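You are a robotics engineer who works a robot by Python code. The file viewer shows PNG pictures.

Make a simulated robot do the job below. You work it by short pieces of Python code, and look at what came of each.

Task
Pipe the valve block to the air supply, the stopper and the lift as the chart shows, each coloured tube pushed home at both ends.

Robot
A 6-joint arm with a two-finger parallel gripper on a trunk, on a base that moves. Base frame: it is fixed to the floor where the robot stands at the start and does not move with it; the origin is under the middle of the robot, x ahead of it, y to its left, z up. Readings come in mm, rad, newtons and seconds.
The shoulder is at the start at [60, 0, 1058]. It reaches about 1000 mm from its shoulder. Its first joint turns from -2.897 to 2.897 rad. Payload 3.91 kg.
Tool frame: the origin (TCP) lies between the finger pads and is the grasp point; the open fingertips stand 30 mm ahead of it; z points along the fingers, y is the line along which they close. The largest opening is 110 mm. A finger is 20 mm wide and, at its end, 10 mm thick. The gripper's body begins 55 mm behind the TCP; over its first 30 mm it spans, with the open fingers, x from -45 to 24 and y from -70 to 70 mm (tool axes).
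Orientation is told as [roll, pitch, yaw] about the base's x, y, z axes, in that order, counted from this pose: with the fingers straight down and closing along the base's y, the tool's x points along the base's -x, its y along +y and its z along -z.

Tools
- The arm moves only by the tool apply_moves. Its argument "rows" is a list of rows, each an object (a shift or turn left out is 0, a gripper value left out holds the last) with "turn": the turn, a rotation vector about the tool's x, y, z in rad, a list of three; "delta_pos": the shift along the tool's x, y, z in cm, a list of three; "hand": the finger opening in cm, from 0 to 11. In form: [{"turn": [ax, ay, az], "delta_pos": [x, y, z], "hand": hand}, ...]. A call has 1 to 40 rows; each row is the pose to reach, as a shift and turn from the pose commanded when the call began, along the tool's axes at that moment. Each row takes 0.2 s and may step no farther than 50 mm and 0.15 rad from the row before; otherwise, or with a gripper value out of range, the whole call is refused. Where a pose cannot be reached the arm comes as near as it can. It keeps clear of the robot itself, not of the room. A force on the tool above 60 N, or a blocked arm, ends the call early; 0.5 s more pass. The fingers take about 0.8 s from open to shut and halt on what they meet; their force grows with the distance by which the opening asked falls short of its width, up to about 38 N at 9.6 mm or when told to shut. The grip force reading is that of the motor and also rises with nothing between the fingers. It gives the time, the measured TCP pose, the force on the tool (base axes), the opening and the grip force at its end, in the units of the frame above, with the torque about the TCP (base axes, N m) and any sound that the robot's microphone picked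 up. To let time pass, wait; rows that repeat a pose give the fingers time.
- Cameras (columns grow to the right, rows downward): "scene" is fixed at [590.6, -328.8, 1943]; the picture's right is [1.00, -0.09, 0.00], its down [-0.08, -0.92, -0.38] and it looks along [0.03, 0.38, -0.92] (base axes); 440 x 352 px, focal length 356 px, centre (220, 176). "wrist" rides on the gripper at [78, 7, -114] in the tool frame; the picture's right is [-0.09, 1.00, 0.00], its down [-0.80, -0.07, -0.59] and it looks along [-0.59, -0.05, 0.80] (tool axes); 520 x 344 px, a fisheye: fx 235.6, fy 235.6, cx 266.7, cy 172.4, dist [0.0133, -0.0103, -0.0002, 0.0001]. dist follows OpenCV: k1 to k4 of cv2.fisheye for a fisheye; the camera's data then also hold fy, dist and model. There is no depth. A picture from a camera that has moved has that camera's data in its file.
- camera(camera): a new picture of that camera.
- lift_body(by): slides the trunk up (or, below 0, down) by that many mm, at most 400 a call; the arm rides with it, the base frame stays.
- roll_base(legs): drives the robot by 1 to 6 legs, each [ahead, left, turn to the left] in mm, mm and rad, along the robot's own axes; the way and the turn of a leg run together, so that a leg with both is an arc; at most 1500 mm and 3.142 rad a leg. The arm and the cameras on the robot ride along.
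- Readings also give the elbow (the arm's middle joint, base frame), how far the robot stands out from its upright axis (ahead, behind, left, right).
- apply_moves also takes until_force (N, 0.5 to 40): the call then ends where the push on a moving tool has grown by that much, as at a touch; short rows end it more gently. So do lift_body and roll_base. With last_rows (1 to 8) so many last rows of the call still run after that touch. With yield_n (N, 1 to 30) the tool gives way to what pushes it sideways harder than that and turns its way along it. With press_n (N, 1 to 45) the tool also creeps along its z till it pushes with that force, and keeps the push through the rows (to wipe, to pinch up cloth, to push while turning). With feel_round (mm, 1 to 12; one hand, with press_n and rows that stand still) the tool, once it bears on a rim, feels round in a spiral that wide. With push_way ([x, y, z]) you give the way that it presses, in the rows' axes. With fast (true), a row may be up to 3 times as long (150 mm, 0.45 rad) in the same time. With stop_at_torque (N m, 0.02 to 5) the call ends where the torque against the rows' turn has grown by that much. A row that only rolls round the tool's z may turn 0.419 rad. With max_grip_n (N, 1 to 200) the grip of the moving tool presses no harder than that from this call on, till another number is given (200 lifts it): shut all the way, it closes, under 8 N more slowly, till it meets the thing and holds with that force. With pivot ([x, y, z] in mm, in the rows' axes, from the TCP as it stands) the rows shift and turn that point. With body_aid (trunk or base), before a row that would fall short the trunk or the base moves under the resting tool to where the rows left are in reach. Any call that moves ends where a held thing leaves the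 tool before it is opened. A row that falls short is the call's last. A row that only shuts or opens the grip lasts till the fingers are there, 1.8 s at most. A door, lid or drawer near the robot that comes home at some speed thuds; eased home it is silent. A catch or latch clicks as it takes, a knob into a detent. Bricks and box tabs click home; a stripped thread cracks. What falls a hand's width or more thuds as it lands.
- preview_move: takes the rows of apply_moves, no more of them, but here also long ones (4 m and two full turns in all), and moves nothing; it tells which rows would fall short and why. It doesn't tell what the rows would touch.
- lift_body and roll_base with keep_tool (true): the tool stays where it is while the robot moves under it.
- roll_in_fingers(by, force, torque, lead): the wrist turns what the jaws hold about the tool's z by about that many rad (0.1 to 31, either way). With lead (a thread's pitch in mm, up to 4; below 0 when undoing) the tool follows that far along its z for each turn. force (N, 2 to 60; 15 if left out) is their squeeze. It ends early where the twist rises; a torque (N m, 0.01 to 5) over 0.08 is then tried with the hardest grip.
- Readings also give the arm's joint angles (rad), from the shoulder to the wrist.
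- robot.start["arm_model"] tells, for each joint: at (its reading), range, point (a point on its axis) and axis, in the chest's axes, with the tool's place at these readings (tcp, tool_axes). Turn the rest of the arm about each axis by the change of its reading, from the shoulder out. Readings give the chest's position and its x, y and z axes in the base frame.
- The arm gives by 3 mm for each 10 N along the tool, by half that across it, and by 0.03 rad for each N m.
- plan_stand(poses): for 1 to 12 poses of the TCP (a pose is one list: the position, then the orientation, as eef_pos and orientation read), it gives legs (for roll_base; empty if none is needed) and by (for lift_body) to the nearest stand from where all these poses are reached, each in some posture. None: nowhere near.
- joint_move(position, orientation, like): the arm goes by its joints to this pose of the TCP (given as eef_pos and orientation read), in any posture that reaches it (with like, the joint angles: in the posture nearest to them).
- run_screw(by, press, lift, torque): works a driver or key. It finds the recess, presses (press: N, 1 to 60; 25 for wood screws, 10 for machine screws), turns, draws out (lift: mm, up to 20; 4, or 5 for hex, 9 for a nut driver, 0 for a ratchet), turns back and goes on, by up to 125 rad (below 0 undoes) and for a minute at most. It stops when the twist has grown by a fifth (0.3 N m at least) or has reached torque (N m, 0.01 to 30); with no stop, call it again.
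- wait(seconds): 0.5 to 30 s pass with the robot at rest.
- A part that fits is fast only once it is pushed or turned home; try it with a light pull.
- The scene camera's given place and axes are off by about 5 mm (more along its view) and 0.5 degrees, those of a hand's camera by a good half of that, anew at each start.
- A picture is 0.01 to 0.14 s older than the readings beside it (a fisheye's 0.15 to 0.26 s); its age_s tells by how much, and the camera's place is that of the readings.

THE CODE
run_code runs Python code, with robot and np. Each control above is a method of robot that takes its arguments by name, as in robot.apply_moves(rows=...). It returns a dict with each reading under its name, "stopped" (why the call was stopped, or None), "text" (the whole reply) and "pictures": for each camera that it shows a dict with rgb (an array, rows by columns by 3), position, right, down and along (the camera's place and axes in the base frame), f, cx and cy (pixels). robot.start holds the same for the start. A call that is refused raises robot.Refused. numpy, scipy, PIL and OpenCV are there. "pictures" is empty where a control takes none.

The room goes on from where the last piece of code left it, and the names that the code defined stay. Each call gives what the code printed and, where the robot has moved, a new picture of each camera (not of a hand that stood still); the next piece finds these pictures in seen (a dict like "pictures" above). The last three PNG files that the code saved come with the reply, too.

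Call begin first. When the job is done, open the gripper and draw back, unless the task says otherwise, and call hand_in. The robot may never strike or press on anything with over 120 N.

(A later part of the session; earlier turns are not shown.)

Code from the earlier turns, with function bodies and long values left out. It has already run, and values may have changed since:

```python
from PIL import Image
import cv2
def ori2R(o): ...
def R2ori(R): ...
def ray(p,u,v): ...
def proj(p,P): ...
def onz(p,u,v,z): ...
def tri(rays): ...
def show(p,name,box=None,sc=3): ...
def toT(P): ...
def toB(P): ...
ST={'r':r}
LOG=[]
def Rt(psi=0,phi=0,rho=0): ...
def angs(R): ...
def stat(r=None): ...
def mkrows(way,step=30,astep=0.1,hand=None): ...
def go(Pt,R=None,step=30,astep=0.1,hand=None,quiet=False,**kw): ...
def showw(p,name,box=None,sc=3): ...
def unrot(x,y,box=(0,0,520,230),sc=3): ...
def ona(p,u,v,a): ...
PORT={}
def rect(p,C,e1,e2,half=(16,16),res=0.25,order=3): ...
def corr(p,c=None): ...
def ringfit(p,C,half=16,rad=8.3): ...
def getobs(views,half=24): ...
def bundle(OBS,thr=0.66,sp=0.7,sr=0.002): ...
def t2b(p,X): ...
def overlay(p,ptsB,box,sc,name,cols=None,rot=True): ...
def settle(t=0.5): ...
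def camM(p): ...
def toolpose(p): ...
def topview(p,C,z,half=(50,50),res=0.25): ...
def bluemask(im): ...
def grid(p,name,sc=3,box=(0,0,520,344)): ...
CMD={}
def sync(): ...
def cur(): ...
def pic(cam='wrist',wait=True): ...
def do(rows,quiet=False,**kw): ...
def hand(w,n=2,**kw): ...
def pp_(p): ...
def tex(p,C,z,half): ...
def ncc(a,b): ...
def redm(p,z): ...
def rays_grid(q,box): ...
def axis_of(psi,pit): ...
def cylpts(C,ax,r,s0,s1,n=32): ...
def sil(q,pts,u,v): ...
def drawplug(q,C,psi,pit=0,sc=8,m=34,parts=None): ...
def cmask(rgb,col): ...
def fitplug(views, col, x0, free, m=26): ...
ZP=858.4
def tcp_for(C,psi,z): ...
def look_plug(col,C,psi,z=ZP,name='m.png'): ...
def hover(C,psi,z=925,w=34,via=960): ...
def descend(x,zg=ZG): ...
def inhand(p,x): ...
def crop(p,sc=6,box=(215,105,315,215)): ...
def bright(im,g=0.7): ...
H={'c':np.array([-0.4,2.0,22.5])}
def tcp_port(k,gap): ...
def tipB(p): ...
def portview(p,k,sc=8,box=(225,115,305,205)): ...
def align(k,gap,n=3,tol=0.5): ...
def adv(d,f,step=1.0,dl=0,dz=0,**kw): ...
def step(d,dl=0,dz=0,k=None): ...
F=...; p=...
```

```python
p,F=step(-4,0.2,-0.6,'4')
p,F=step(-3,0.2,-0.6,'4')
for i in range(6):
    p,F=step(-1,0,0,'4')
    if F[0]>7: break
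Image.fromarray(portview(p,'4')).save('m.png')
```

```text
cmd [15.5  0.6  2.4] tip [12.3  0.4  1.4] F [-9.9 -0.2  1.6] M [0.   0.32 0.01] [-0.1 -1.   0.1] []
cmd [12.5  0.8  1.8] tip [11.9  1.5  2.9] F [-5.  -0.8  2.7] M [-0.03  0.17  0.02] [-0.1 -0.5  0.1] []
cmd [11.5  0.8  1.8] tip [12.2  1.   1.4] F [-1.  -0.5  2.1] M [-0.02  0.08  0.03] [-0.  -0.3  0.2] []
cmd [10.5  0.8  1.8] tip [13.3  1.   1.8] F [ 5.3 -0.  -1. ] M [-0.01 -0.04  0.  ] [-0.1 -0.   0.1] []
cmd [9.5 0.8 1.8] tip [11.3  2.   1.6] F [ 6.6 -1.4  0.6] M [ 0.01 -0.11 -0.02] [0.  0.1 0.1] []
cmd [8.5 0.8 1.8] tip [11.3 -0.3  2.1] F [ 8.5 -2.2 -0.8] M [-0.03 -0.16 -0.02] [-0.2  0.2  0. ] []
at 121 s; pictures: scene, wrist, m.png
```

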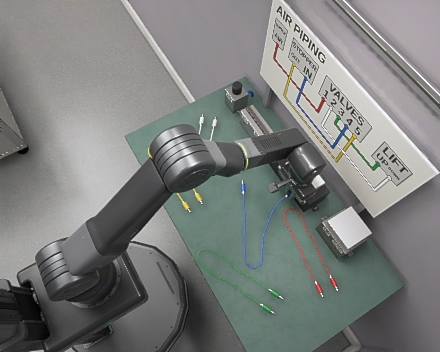

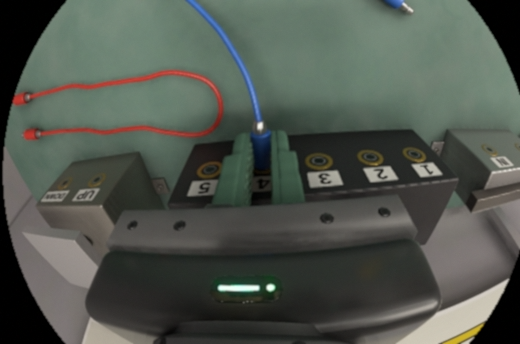

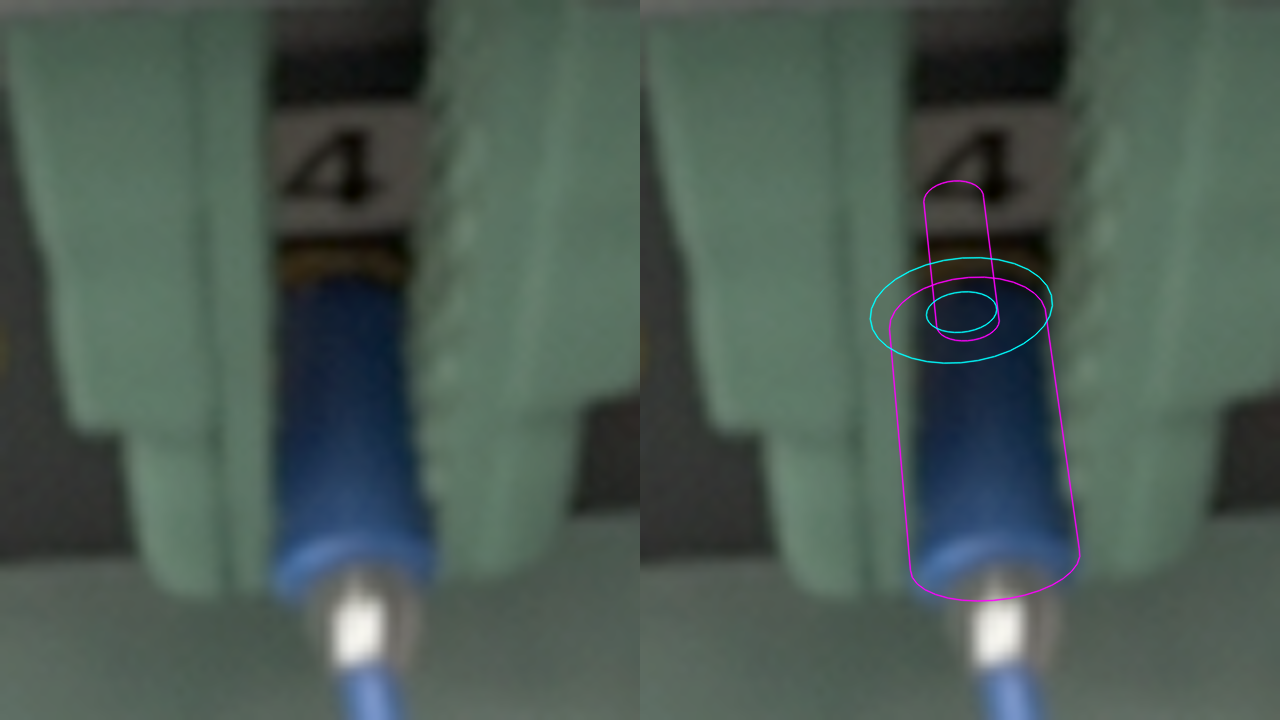

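```python
p,F=step(7,0,0.4,'4'); p,F=step(-4,0,-0.3,'4')
def release(w=28):
    hand(w,3,quiet=True); pa=pic(); T=toT(CMD['P'])
    go([T[0]-3,T[1],960],None,step=10,until_force=8); return pa
pa=release(); pb=sync()
Image.fromarray(bright(np.hstack([crop(pa),crop(pb,box=(215,70,315,180))]))).save('m.png')
```

```text
cmd [15.5  0.8  2.2] tip [11.9  0.9  2. ] F [-10.6  -0.8   1.7] M [-0.03  0.21  0.  ] [-0.2 -0.8  0.1] []
cmd [11.5  0.8  1.9] tip [11.9  0.2  1.4] F [ 3.3 -1.4 -0.5] M [-0.03 -0.03 -0.03] [-0.1 -0.1  0. ] []
t 128.0 T [ 775.  -341.1  960. ] ang [-0.  -0.   0.1] F [-0.8 -0.7 -0.1] M [-0.04  0.01 -0.01] w 28.8 g 0.0 stop None []
at 129 s; pictures: scene, wrist, m.png
```

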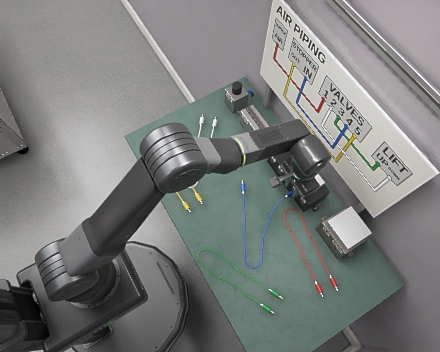

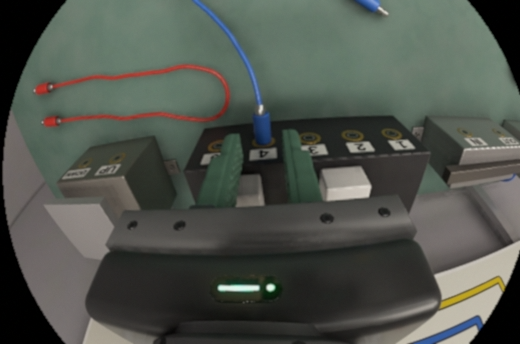

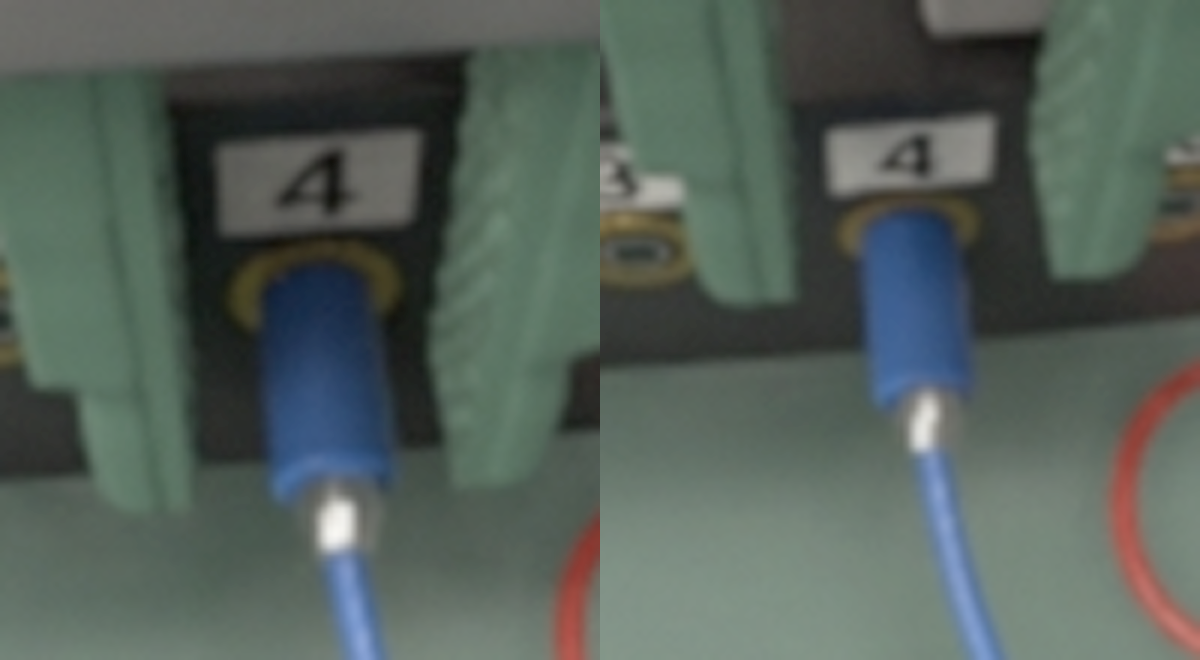

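```python
DL=0.7; PZ=896.4
def tcp_port(k,gap):
    P=PORT[k].copy(); P[0]+=-gap-26+H['c'][0]; P[1]+=DL-H['c'][1]; P[2]=PZ+H['c'][2]; return P
hover([668,-236,ZP],62)
x=look_plug('b',[668,-236],62,name='m1.png')
descend(x); x=look_plug('b',x,x[3]); pp_(LOG[-1]); print(inhand(LOG[-1],x))
```

```text
t 131.1 T [ 668.2 -238.4  925.4] ang [62.1  0.2 -0.3] F [0.1 0.6 0.1] M [-0.02 -0.04 -0.03] w 34.2 g 0.1 stop None []
plug [ 668.055 -239.139  858.4     60.693]
t 135.9 T [ 670.  -242.9  881.1] ang [60.5 -0.1  0. ] F [ 0.9 -0.3  0.3] M [-0.02 -0.01 -0.01] w 34.2 g 0.1 stop None []
plug [ 668.805 -239.185  858.4     62.06 ]
cam-pose T [ 669.38 -242.04  881.15] ang [60.49  0.   -0.09] | cmd [ 669.38 -242.04  881.15] [60.49  0.   -0.09]
(array([-2.199,  1.942, 22.748]), array([-1.   ,  0.027, -0.   ]))
at 136 s; pictures: scene, wrist, m1.png, m.png
```

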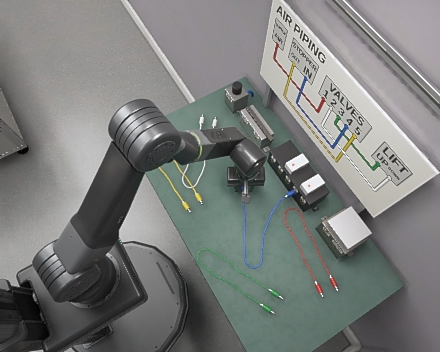

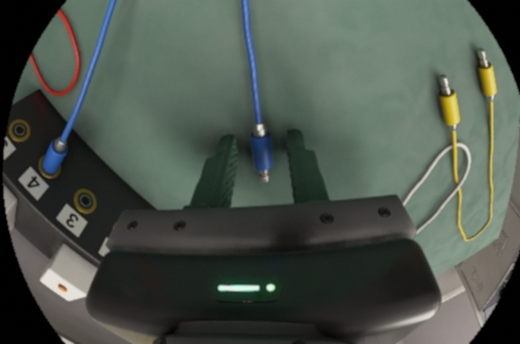

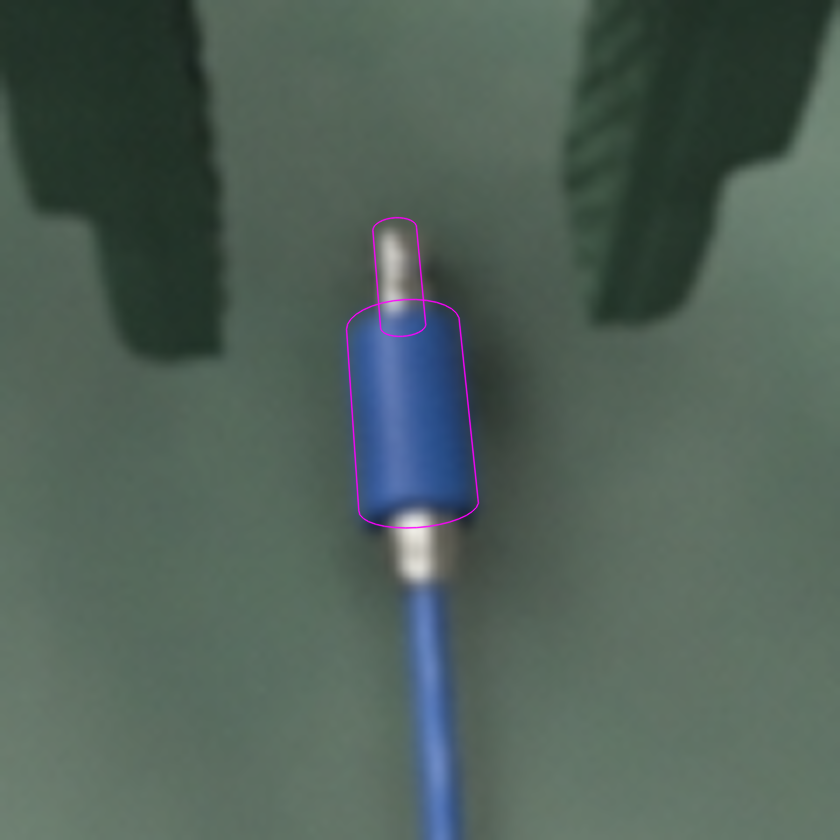

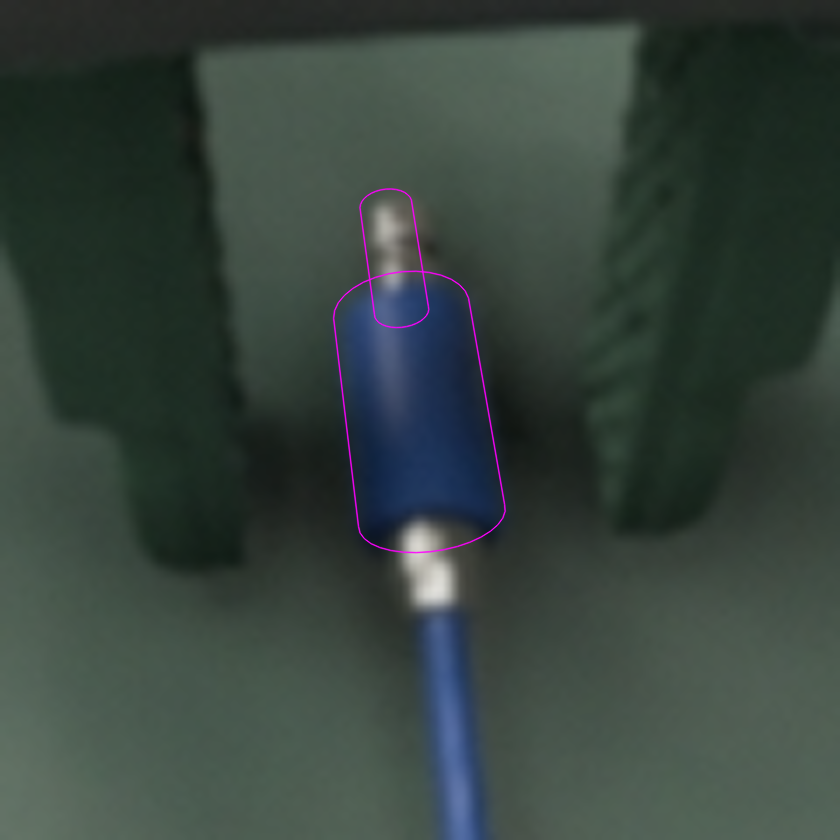

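```python
def grip(x,lift=930):
    c,ax=inhand(LOG[-1],x); hand(0,1,quiet=True); pa=sync(); stat()
    H['c']=np.array([c[0],2.0,0.5*(c[2]+toT(pa['tcp'])[2]-x[2])]); print('in hand',H['c'])
    T=toT(CMD['P']); go([T[0],T[1],lift],None,step=10,quiet=True); pb=pic(); stat()
    Image.fromarray(bright(np.hstack([crop(pa),crop(pb)]))).save('m1.png')
def align(k,gap=8,n=3):
    T=tcp_port(k,gap)
    for i in range(n):
        p=pic(); M=0.7*toT(p['tcp'])+0.3*toT(ST['r']['eef_pos']); e=M-T; a_=angs(p['R'])
        print('err',e.round(2),'ang',a_.round(2))
        g=1.0 if np.abs(e).max()>2 else 0.6
        # belief about where the tool really stands
        if i==0: CMD['R']=p['R']; CMD['P']=toB(T+e*g)
        else: CMD['P']=toB(T+e*g)
        if np.abs(e[1:]).max()<0.8 and abs(e[0])<2 and np.abs(a_).max()<0.7: break
        if i<n-1: go(T,Rt(0.2,0),quiet=True)
    Image.fromarray(portview(p,k)).save('m.png'); return p
def carry(k,via=(),back=25,z=928,step=14):
    T=tcp_port(k,8)
    way=list(via)+[([T[0]-back,T[1],z],Rt(0.2,0)),(T,Rt(0.2,0))]
    for w_ in way:
        rows=mkrows([w_],step=step,astep=0.09)
        r=do(rows,quiet=True,until_force=10)
        if r['stopped']: return False
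    stat(); return True
grip(x)
if carry('IN'): align('IN')
```

```text
t 138.0 T [ 669.6 -243.2  881.5] ang [60.5 -0.   0.6] F [-0.1  0.4 -0.1] M [ 0.01  0.   -0.04] w 12.5 g 37.9 stop None []
in hand [-2.199  2.    22.354]
t 139.8 T [ 670.3 -242.3  930.2] ang [60.5 -0.   0.6] F [-0.3 -0.7 -0.9] M [0.04 0.01 0.03] w 12.5 g 38.5 stop None []
t 147.1 T [ 754.9 -121.   919.5] ang [ 0.2  0.2 -0.2] F [-0.4 -1.3 -0.2] M [ 0.03  0.01 -0.04] w 12.5 g 38.1 stop None []
err [ 0.05 -0.5   0.7 ] ang [ 0.23  0.2  -0.22]
at 148 s; pictures: scene, wrist, m1.png, m.png
```

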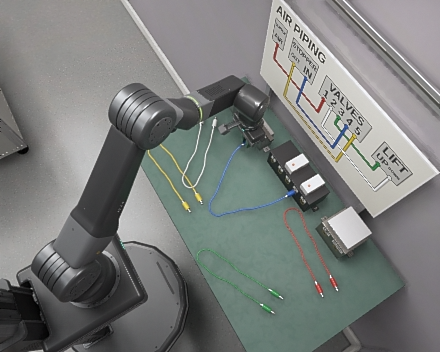

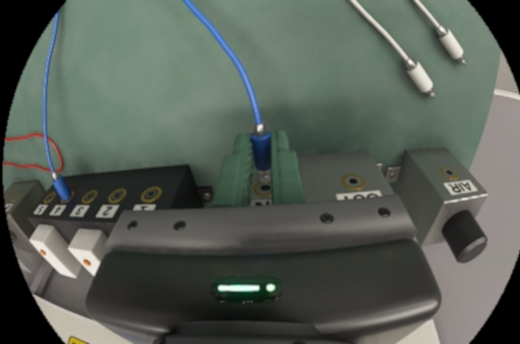

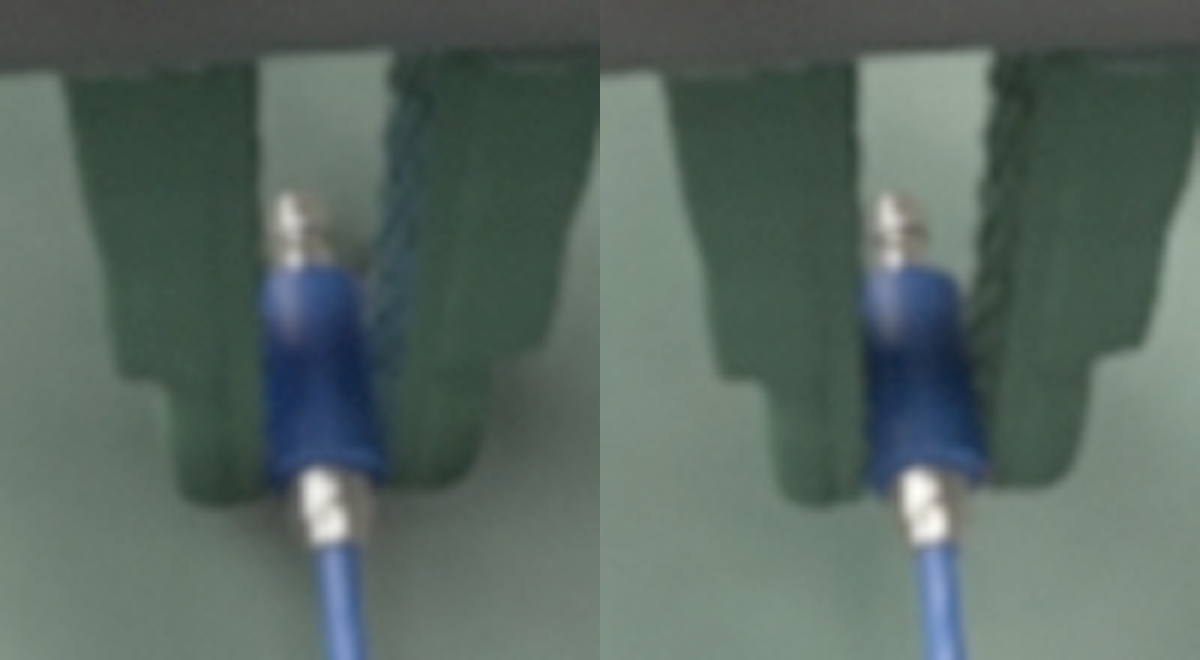

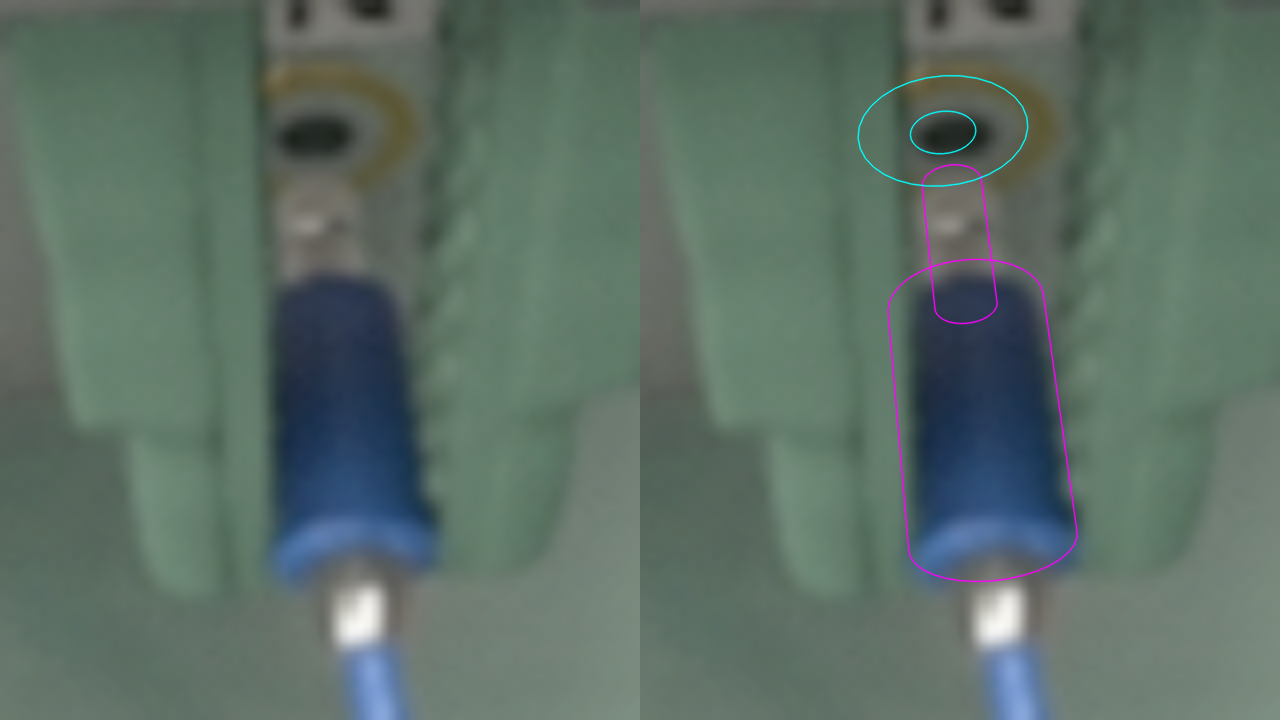

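```python
def step(d,dl=0,dz=0,k=None):
    T=toT(CMD['P'])+[d,dl,dz]; rows=mkrows([(T,None)],step=2); r0=do(rows,quiet=True)
    p=pic(); r=ST['r']
    snd=[l for l in (r0['text']+'\n'+r['text']).split('\n') if 'heard' in l.lower()]
    ST['snd']=ST.get('snd',[])+snd; ST['tip']=tipB(p)-PORT[k]
    print('cmd',(toT(CMD['P'])-tcp_port(k,0)).round(1),'tip',ST['tip'].round(1),'F',toT(r['force']).round(1),'M',toT(r['wrist_torque']).round(2),angs(p['R']).round(1),snd or '')
    return p,toT(r['force'])
def insert(k,dl=0,dz=0):
    ST['snd']=[]
    T=tcp_port(k,1)+[0,dl,dz]; r=go(T,Rt(0.2,0),step=2,until_force=6,quiet=True)
    if r['stopped']: return False
    F=np.zeros(3)
    for i in range(22):
        p,F=step(1.5,np.clip(F[1]*.15,-.6,.6)*(abs(F[1])>1.5),np.clip(F[2]*.22,-1,1)*(abs(F[2])>1.5),k)
        if F[0]<-17 or np.linalg.norm(F)>24 or (F[0]<-10 and ST['tip'][0]<3): break
    Image.fromarray(portview(p,k)).save('m.png')
    ok=any('snap' in s_ for s_ in ST['snd']); print('snap',ok); ST['F']=F
    return ok
def finish(k,w=28):
    F=ST['F']
    # unload, light pull, re-seat, unload, open
    p,F=step(F[0]*0.36,0,-0.5,k)
    for i in range(5):
        p,F=step(-1.2,0,0,k)
        if F[0]>5: break
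    held=F[0]>5 and ST['tip'][0]>9.5; print('pull test held',held)
    p,F=step(F[0]*0.36+3.5,0,0,k); p,F=step(F[0]*0.33,0,0,k)
    if not held: return False
    pa=release(w); pb=sync()
    Image.fromarray(bright(np.hstack([crop(pa),crop(pb,box=(215,70,315,180))]))).save('m1.png'); return True
if insert('IN',-0.7): finish('IN')
```

```text
cmd [ 0.5 -0.7  0. ] tip [-0.6 -0.1  1.8] F [-0.8 -0.5 -1. ] M [-0.01 -0.   -0.01] [ 0.2  0.2 -0.3] 
cmd [ 2.  -0.7  0. ] tip [1.6 0.4 1.7] F [-0.3 -0.6  0. ] M [-0.    0.01 -0.01] [ 0.1  0.1 -0.2] 
cmd [ 3.5 -0.7  0. ] tip [1.8 0.7 1.5] F [-2.3  0.3 -0.4] M [-0.05  0.04  0.  ] [ 0.2  0.  -0.2] 
cmd [ 5.  -0.7  0. ] tip [ 4.3 -0.2  2. ] F [-3.3 -0.5 -0.1] M [-0.    0.09 -0.01] [ 0.2 -0.  -0.3] 
cmd [ 6.5 -0.7  0. ] tip [ 3.3 -0.6  1.2] F [-4.4 -0.2  0.3] M [-0.02  0.11  0.03] [ 0.2 -0.1 -0.2] 
cmd [ 8.  -0.7  0. ] tip [ 7.1 -0.1  1.1] F [-2.1 -0.7 -0.2] M [-0.    0.02 -0.02] [ 0.2  0.1 -0.3] 
cmd [ 9.5 -0.7  0. ] tip [6.7 1.  0.5] F [-5.1 -0.3 -0.5] M [-0.01  0.1  -0.01] [ 0.2 -0.2 -0.3] 
cmd [11.  -0.7  0. ] tip [7.9 0.6 1.3] F [-8.3  0.1  1.2] M [-0.02  0.18 -0.02] [ 0.3 -0.3 -0.2] 
cmd [12.5 -0.7  0. ] tip [ 8.2 -0.3  2.1] F [-10.2   0.2   1. ] M [0.02 0.21 0.01] [ 0.3 -0.3 -0.3] 
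cmd [14.  -0.7  0. ] tip [8.1 1.1 1.5] F [-11.3  -0.4   1.2] M [0.02 0.21 0.04] [ 0.3 -0.5 -0.3] 
cmd [15.5 -0.7  0. ] tip [11.8  1.4  1.1] F [-9.2  0.3  0.7] M [0.02 0.2  0.01] [ 0.3 -0.4 -0.2] ['heard: snap']
cmd [17.  -0.7  0. ] tip [14.5 -1.   1.6] F [-7.7  0.2  0.6] M [0.03 0.2  0.  ] [ 0.3 -0.3 -0.3] 
cmd [18.5 -0.7  0. ] tip [14.5 -1.1  1.6] F [-11.3  -0.1   0.8] M [0.02 0.21 0.01] [ 0.3 -0.4 -0.3] 
cmd [20.  -0.7  0. ] tip [11.8  0.5  2. ] F [-17.8   0.6   4.2] M [-0.01  0.3   0.04] [ 0.4 -0.6 -0.3] 
snap True
cmd [13.6 -0.7 -0.5] tip [13.1  0.3  1.9] F [-2.   0.2  1.8] M [0.03 0.07 0.06] [ 0.3  0.1 -0.1] 
cmd [12.4 -0.7 -0.5] tip [12.4 -0.2  0.8] F [3.8 0.4 1.7] M [ 0.02 -0.12  0.  ] [ 0.2  0.1 -0. ] 
cmd [11.2 -0.7 -0.5] tip [13.1 -1.3  2.3] F [6.1 0.  0.3] M [-0.02 -0.13  0.04] [ 0.2  0.3 -0.1] 
pull test held True
cmd [16.9 -0.7 -0.5] tip [13.1  0.4  1.1] F [-9.  -1.1  4.7] M [-0.05  0.07 -0.04] [ 0.2 -0.6 -0.1] 
cmd [13.9 -0.7 -0.5] tip [11.8 -0.   1.5] F [-2.5  1.   3.1] M [ 0.03 -0.    0.  ] [ 0.3 -0.3 -0. ] 
t 171.3 T [ 772.3 -121.5  958.8] ang [ 0.2 -0.3  0.1] F [-1.3  0.2  0.4] M [-0.    0.01 -0.01] w 28.4 g 0.2 stop None []
at 172 s; pictures: scene, wrist, m.png, m1.png
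```

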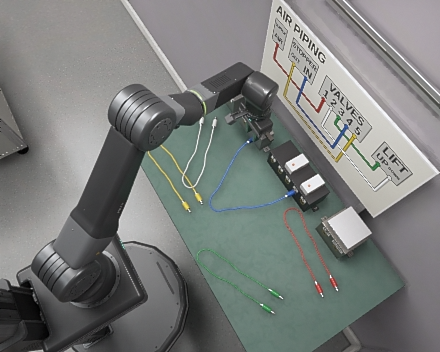

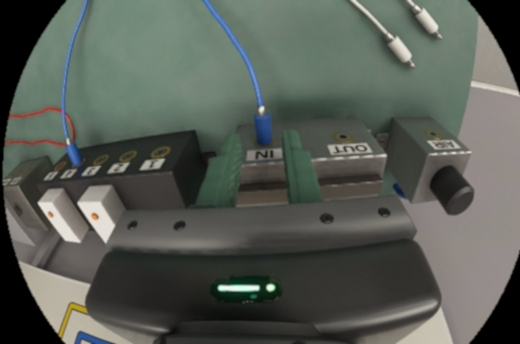

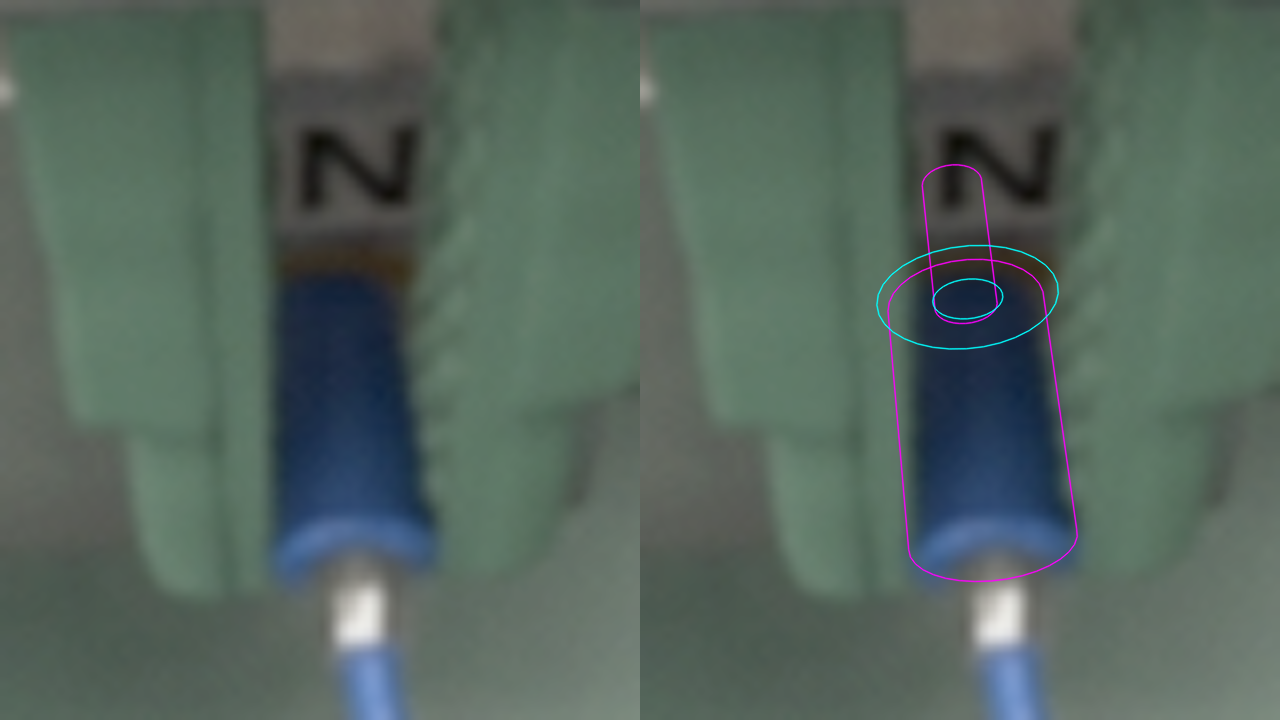

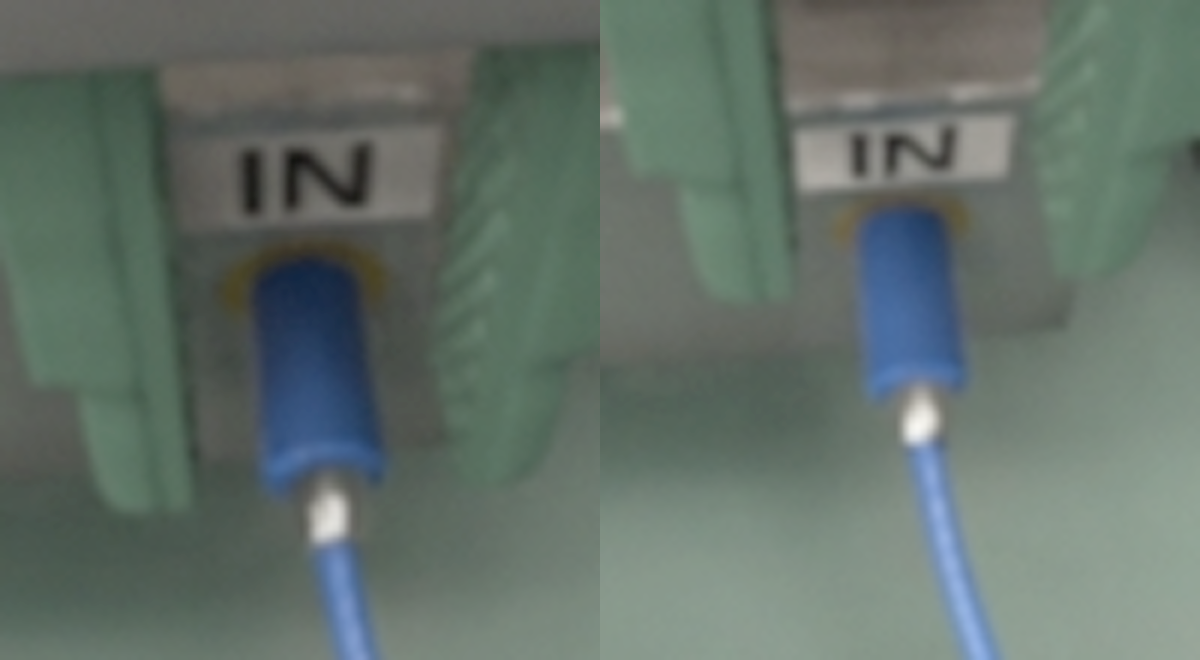

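```python
DL=0.3
hover([712.5,19.1,ZP],47)
x=look_plug('w',[712.5,19.1],47,name='m1.png')
descend(x); x=look_plug('w',x,x[3]); pp_(LOG[-1]); print(inhand(LOG[-1],x))
```

```text
t 173.9 T [713.9  17.2 926. ] ang [47.  -0.2 -0.4] F [-0.2  0.2  0.5] M [ 0.02  0.   -0.01] w 34.4 g 0.0 stop None []
plug [711.245  16.553 858.4    48.114]
t 177.9 T [712.7  14.7 882.3] ang [48.1  0.2  0. ] F [ 0.2 -0.2  0.2] M [ 0.01 -0.02  0.01] w 34.4 g 0.1 stop None []
plug [713.423  19.093 858.4    46.923]
cam-pose T [713.18  15.14 881.93] ang [48.02  0.28 -0.04] | cmd [713.18  15.14 881.93] [48.02  0.28 -0.04]
(array([-2.985,  2.474, 23.545]), array([-1.   , -0.019,  0.005]))
at 178 s; pictures: scene, wrist, m1.png, m.png
```

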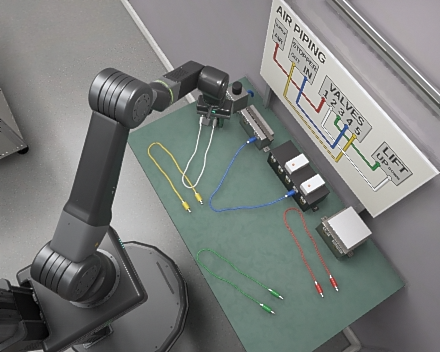

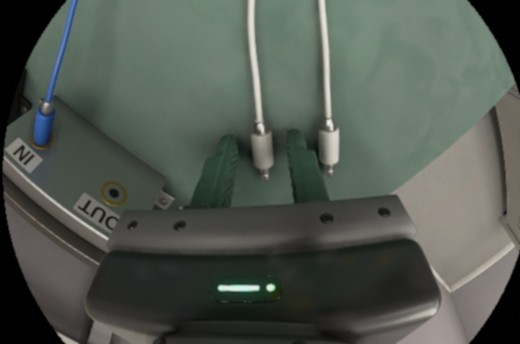

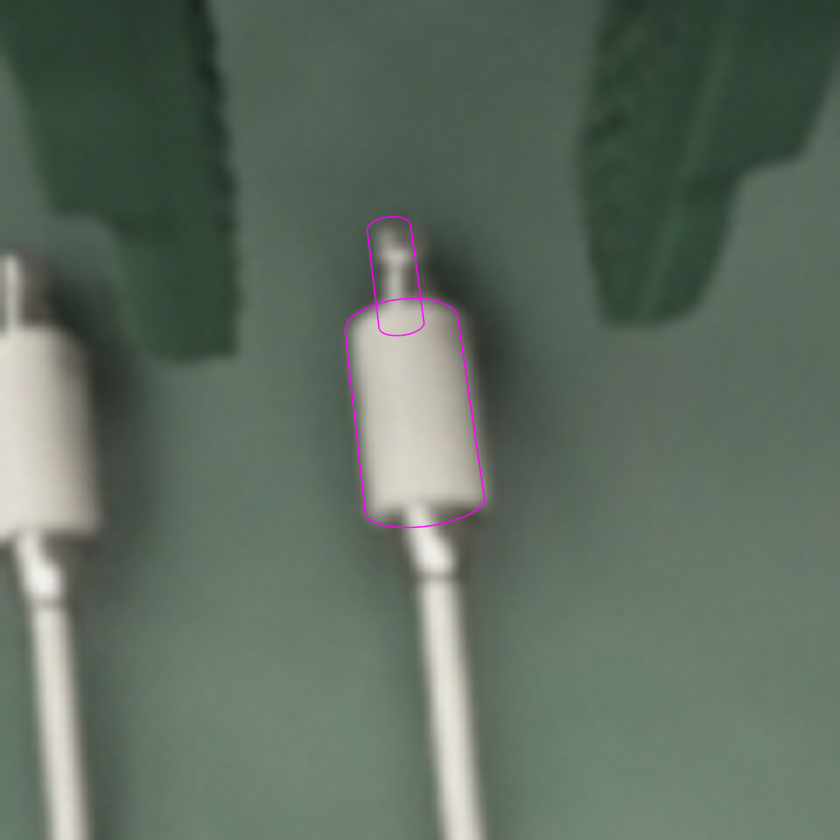

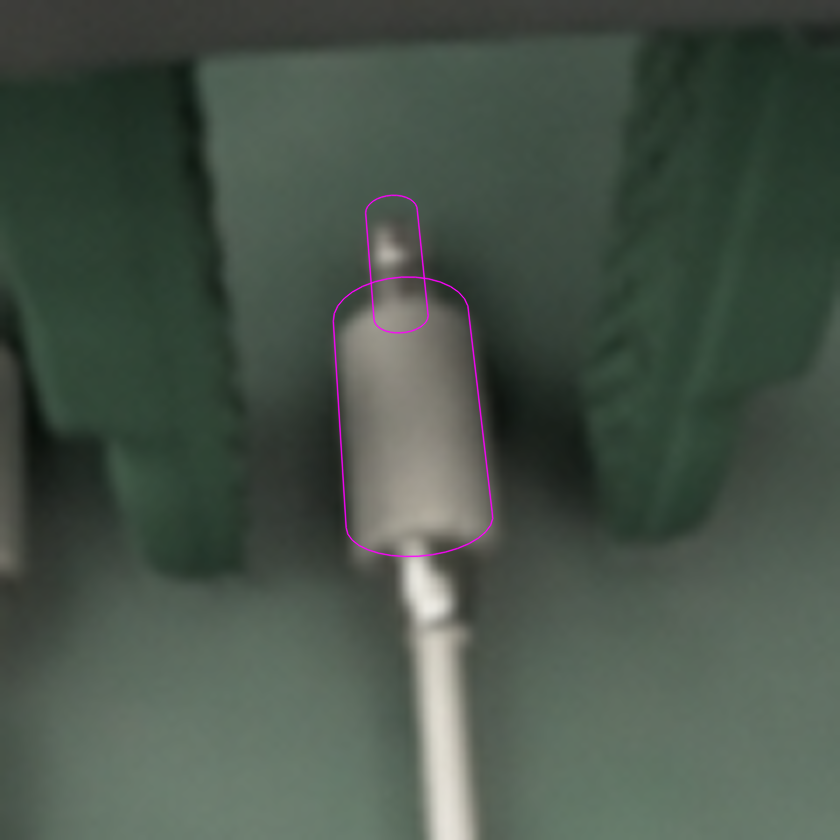

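```python
grip(x,lift=980)
def path(way,step=20,f=8):
    for w_ in way:
        r=do(mkrows([w_],step=step,astep=0.1),quiet=True,until_force=f)
        if r['stopped']: return False
    stat(); return True
path([([660,-130,1010],Rt(0,0)),([640,-300,990],Rt(-45,0)),([630,-450,930],Rt(-70,0))])
```

```text
t 180.5 T [711.8  13.2 882.5] ang [48.1  0.2  0. ] F [ 0.5 -0.4  0.2] M [-0.01 -0.03 -0.02] w 12.4 g 38.3 stop None []
in hand [-2.985  2.    23.573]
t 183.4 T [710.4  13.7 979.7] ang [48.1  0.2  0. ] F [0.2 0.1 0.6] M [ 0.   -0.01 -0.01] w 12.4 g 37.7 stop None []
t 205.3 T [ 629.6 -451.8  930.6] ang [-70.1  -0.1  -0.2] F [ 0.1  0.6 -0.4] M [ 0.02  0.02 -0.01] w 12.4 g 38.1 stop None []
at 205 s; pictures: scene, wrist, m1.png
```

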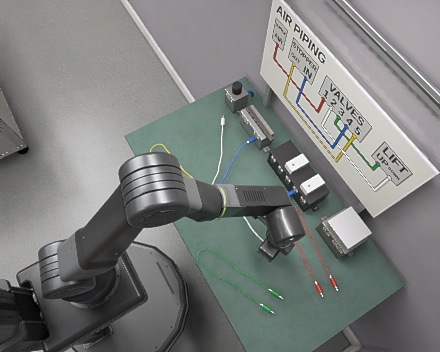

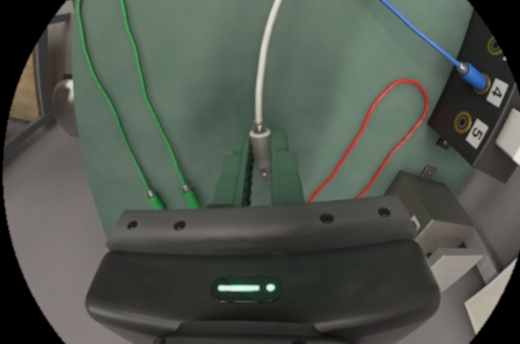

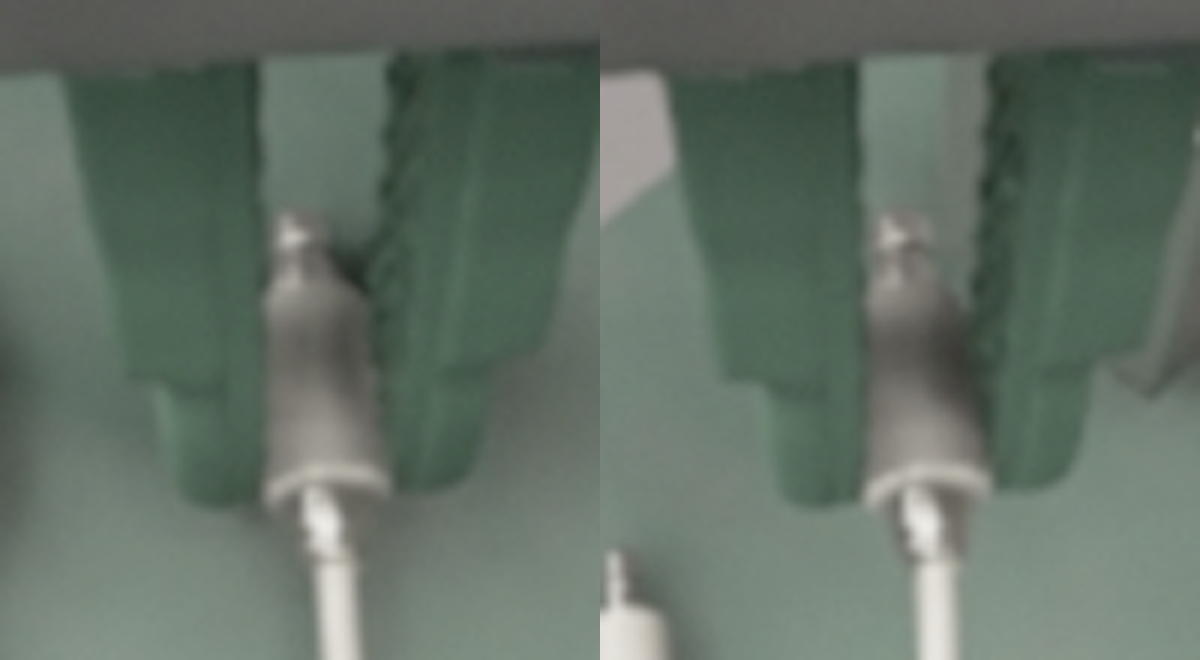

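```python
sync(); go([625,-450,882.5],Rt(-70,0),step=6,until_force=4); hand(30,4); go([625,-450,980],None,step=15)
go([640,-100,1040],Rt(20,0),step=35)
def topscene(name='top.png'):
    sp=pic('scene'); im=rect(sp,[640,-300,858],[0,-1,0],[-1,0,0],(450,270),0.6)[0].copy()
    for l in range(-700,101,100):
        i=int((-300+450-l)/.6); im[:8,i]=255; cv2.putText(im,str(l),(i-15,22),0,.45,(255,255,0),1)
    for a in range(400,901,100):
        j=int((640+270-a)/.6); im[j,:8]=255; cv2.putText(im,str(a),(10,j+4),0,.45,(255,255,0),1)
    Image.fromarray(im).save(name)
def topwrist(C,half=(200,150),name='topw.png',z=858.4,res=0.4):
    p=pic(); im=rect(corr(p),[C[0],C[1],z],[0,-1,0],[-1,0,0],half,res)[0].copy()
    for l in range(-750,151,50):
        i=int((C[1]+half[0]-l)/res)
        if 0<=i<im.shape[1]: im[::6,i]=255; cv2.putText(im,str(l),(i-15,22),0,.45,(255,255,0),1)
    for a in range(400,901,50):
        j=int((C[0]+half[1]-a)/res)
        if 0<=j<im.shape[0]: im[j,::6]=255; cv2.putText(im,str(a),(10,j+4),0,.45,(255,255,0),1)
    Image.fromarray(im).save(name)
topwrist([600,-100],(250,180))
```

```text
t 208.6 T [ 625.3 -450.   882.5] ang [-70.1   0.2   0.2] F [-0.  -0.5 -0.2] M [-0.04 -0.02 -0.04] w 12.4 g 38.2 stop stopped in row 9: the force on the tool changed by as much as was asked; the commanded pose now lies on the row's line, as far along as the tool got []
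t 210.2 T [ 625.4 -450.1  882.7] ang [-70.1   0.1   0.1] F [-0.5 -0.1 -1.1] M [-0.    0.04  0.03] w 30.4 g 0.1 stop None []
t 212.1 T [ 626.  -450.8  980. ] ang [-70.1   0.2   0.2] F [-0.8  0.   0.3] M [0.01 0.   0.01] w 30.4 g 0.0 stop None []
t 216.4 T [ 640.1 -101.3 1040.5] ang [19.8 -0.1 -0.1] F [-0.1 -0.2  0.6] M [ 0.    0.01 -0.03] w 30.4 g 0.0 stop None []
at 217 s; pictures: scene, wrist, topw.png
```

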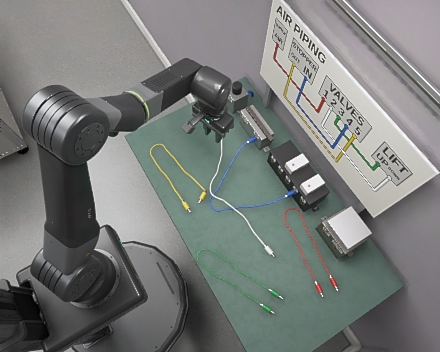

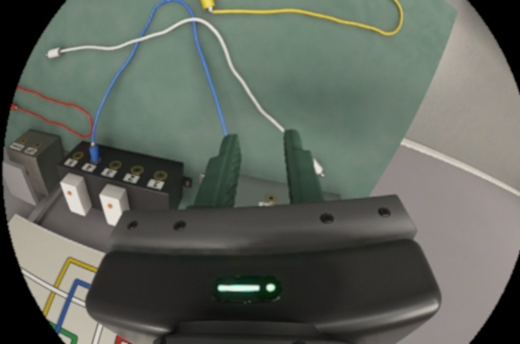

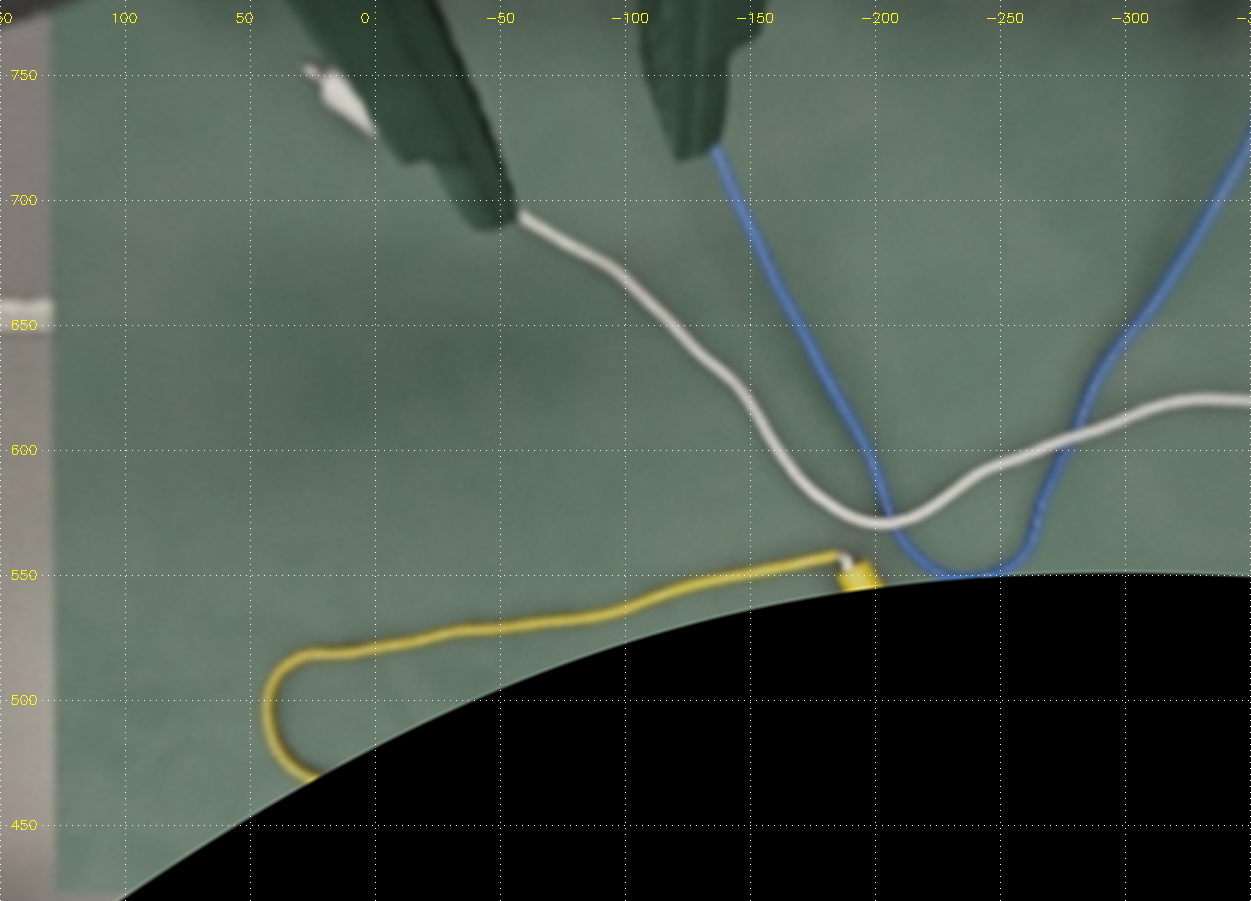

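```python
go([790,0,1010],Rt(0,0),step=25,hand=90); pA=pic()
go([740,-20,1000],Rt(0,25),step=25); pB=pic()
go([760,10,975],Rt(48,0),step=25); pC=pic()
showw(pA,'a.png',(100,20,440,215),4); showw(pB,'b.png',(100,20,440,215),4); showw(pC,'c.png',(60,20,400,215),4)
```

```text
t 219.0 T [ 789.7   -2.7 1011.9] ang [-0.  -0.1  0.3] F [0.5 0.1 0.3] M [ 0.03 -0.01  0.02] w 90.1 g 0.1 stop None []
t 220.9 T [738.4 -21.9 999.5] ang [-0.  25.   0.1] F [-0.4 -1.   0.3] M [-0.04  0.03  0.  ] w 90.1 g 0.0 stop None []
t 223.7 T [758.6   9.5 975.3] ang [48.   0.2  0.1] F [-0.7  1.   0.4] M [0.01 0.02 0.01] w 90.1 g 0.0 stop None []
at 224 s; pictures: scene, wrist, a.png, b.png, c.png
```

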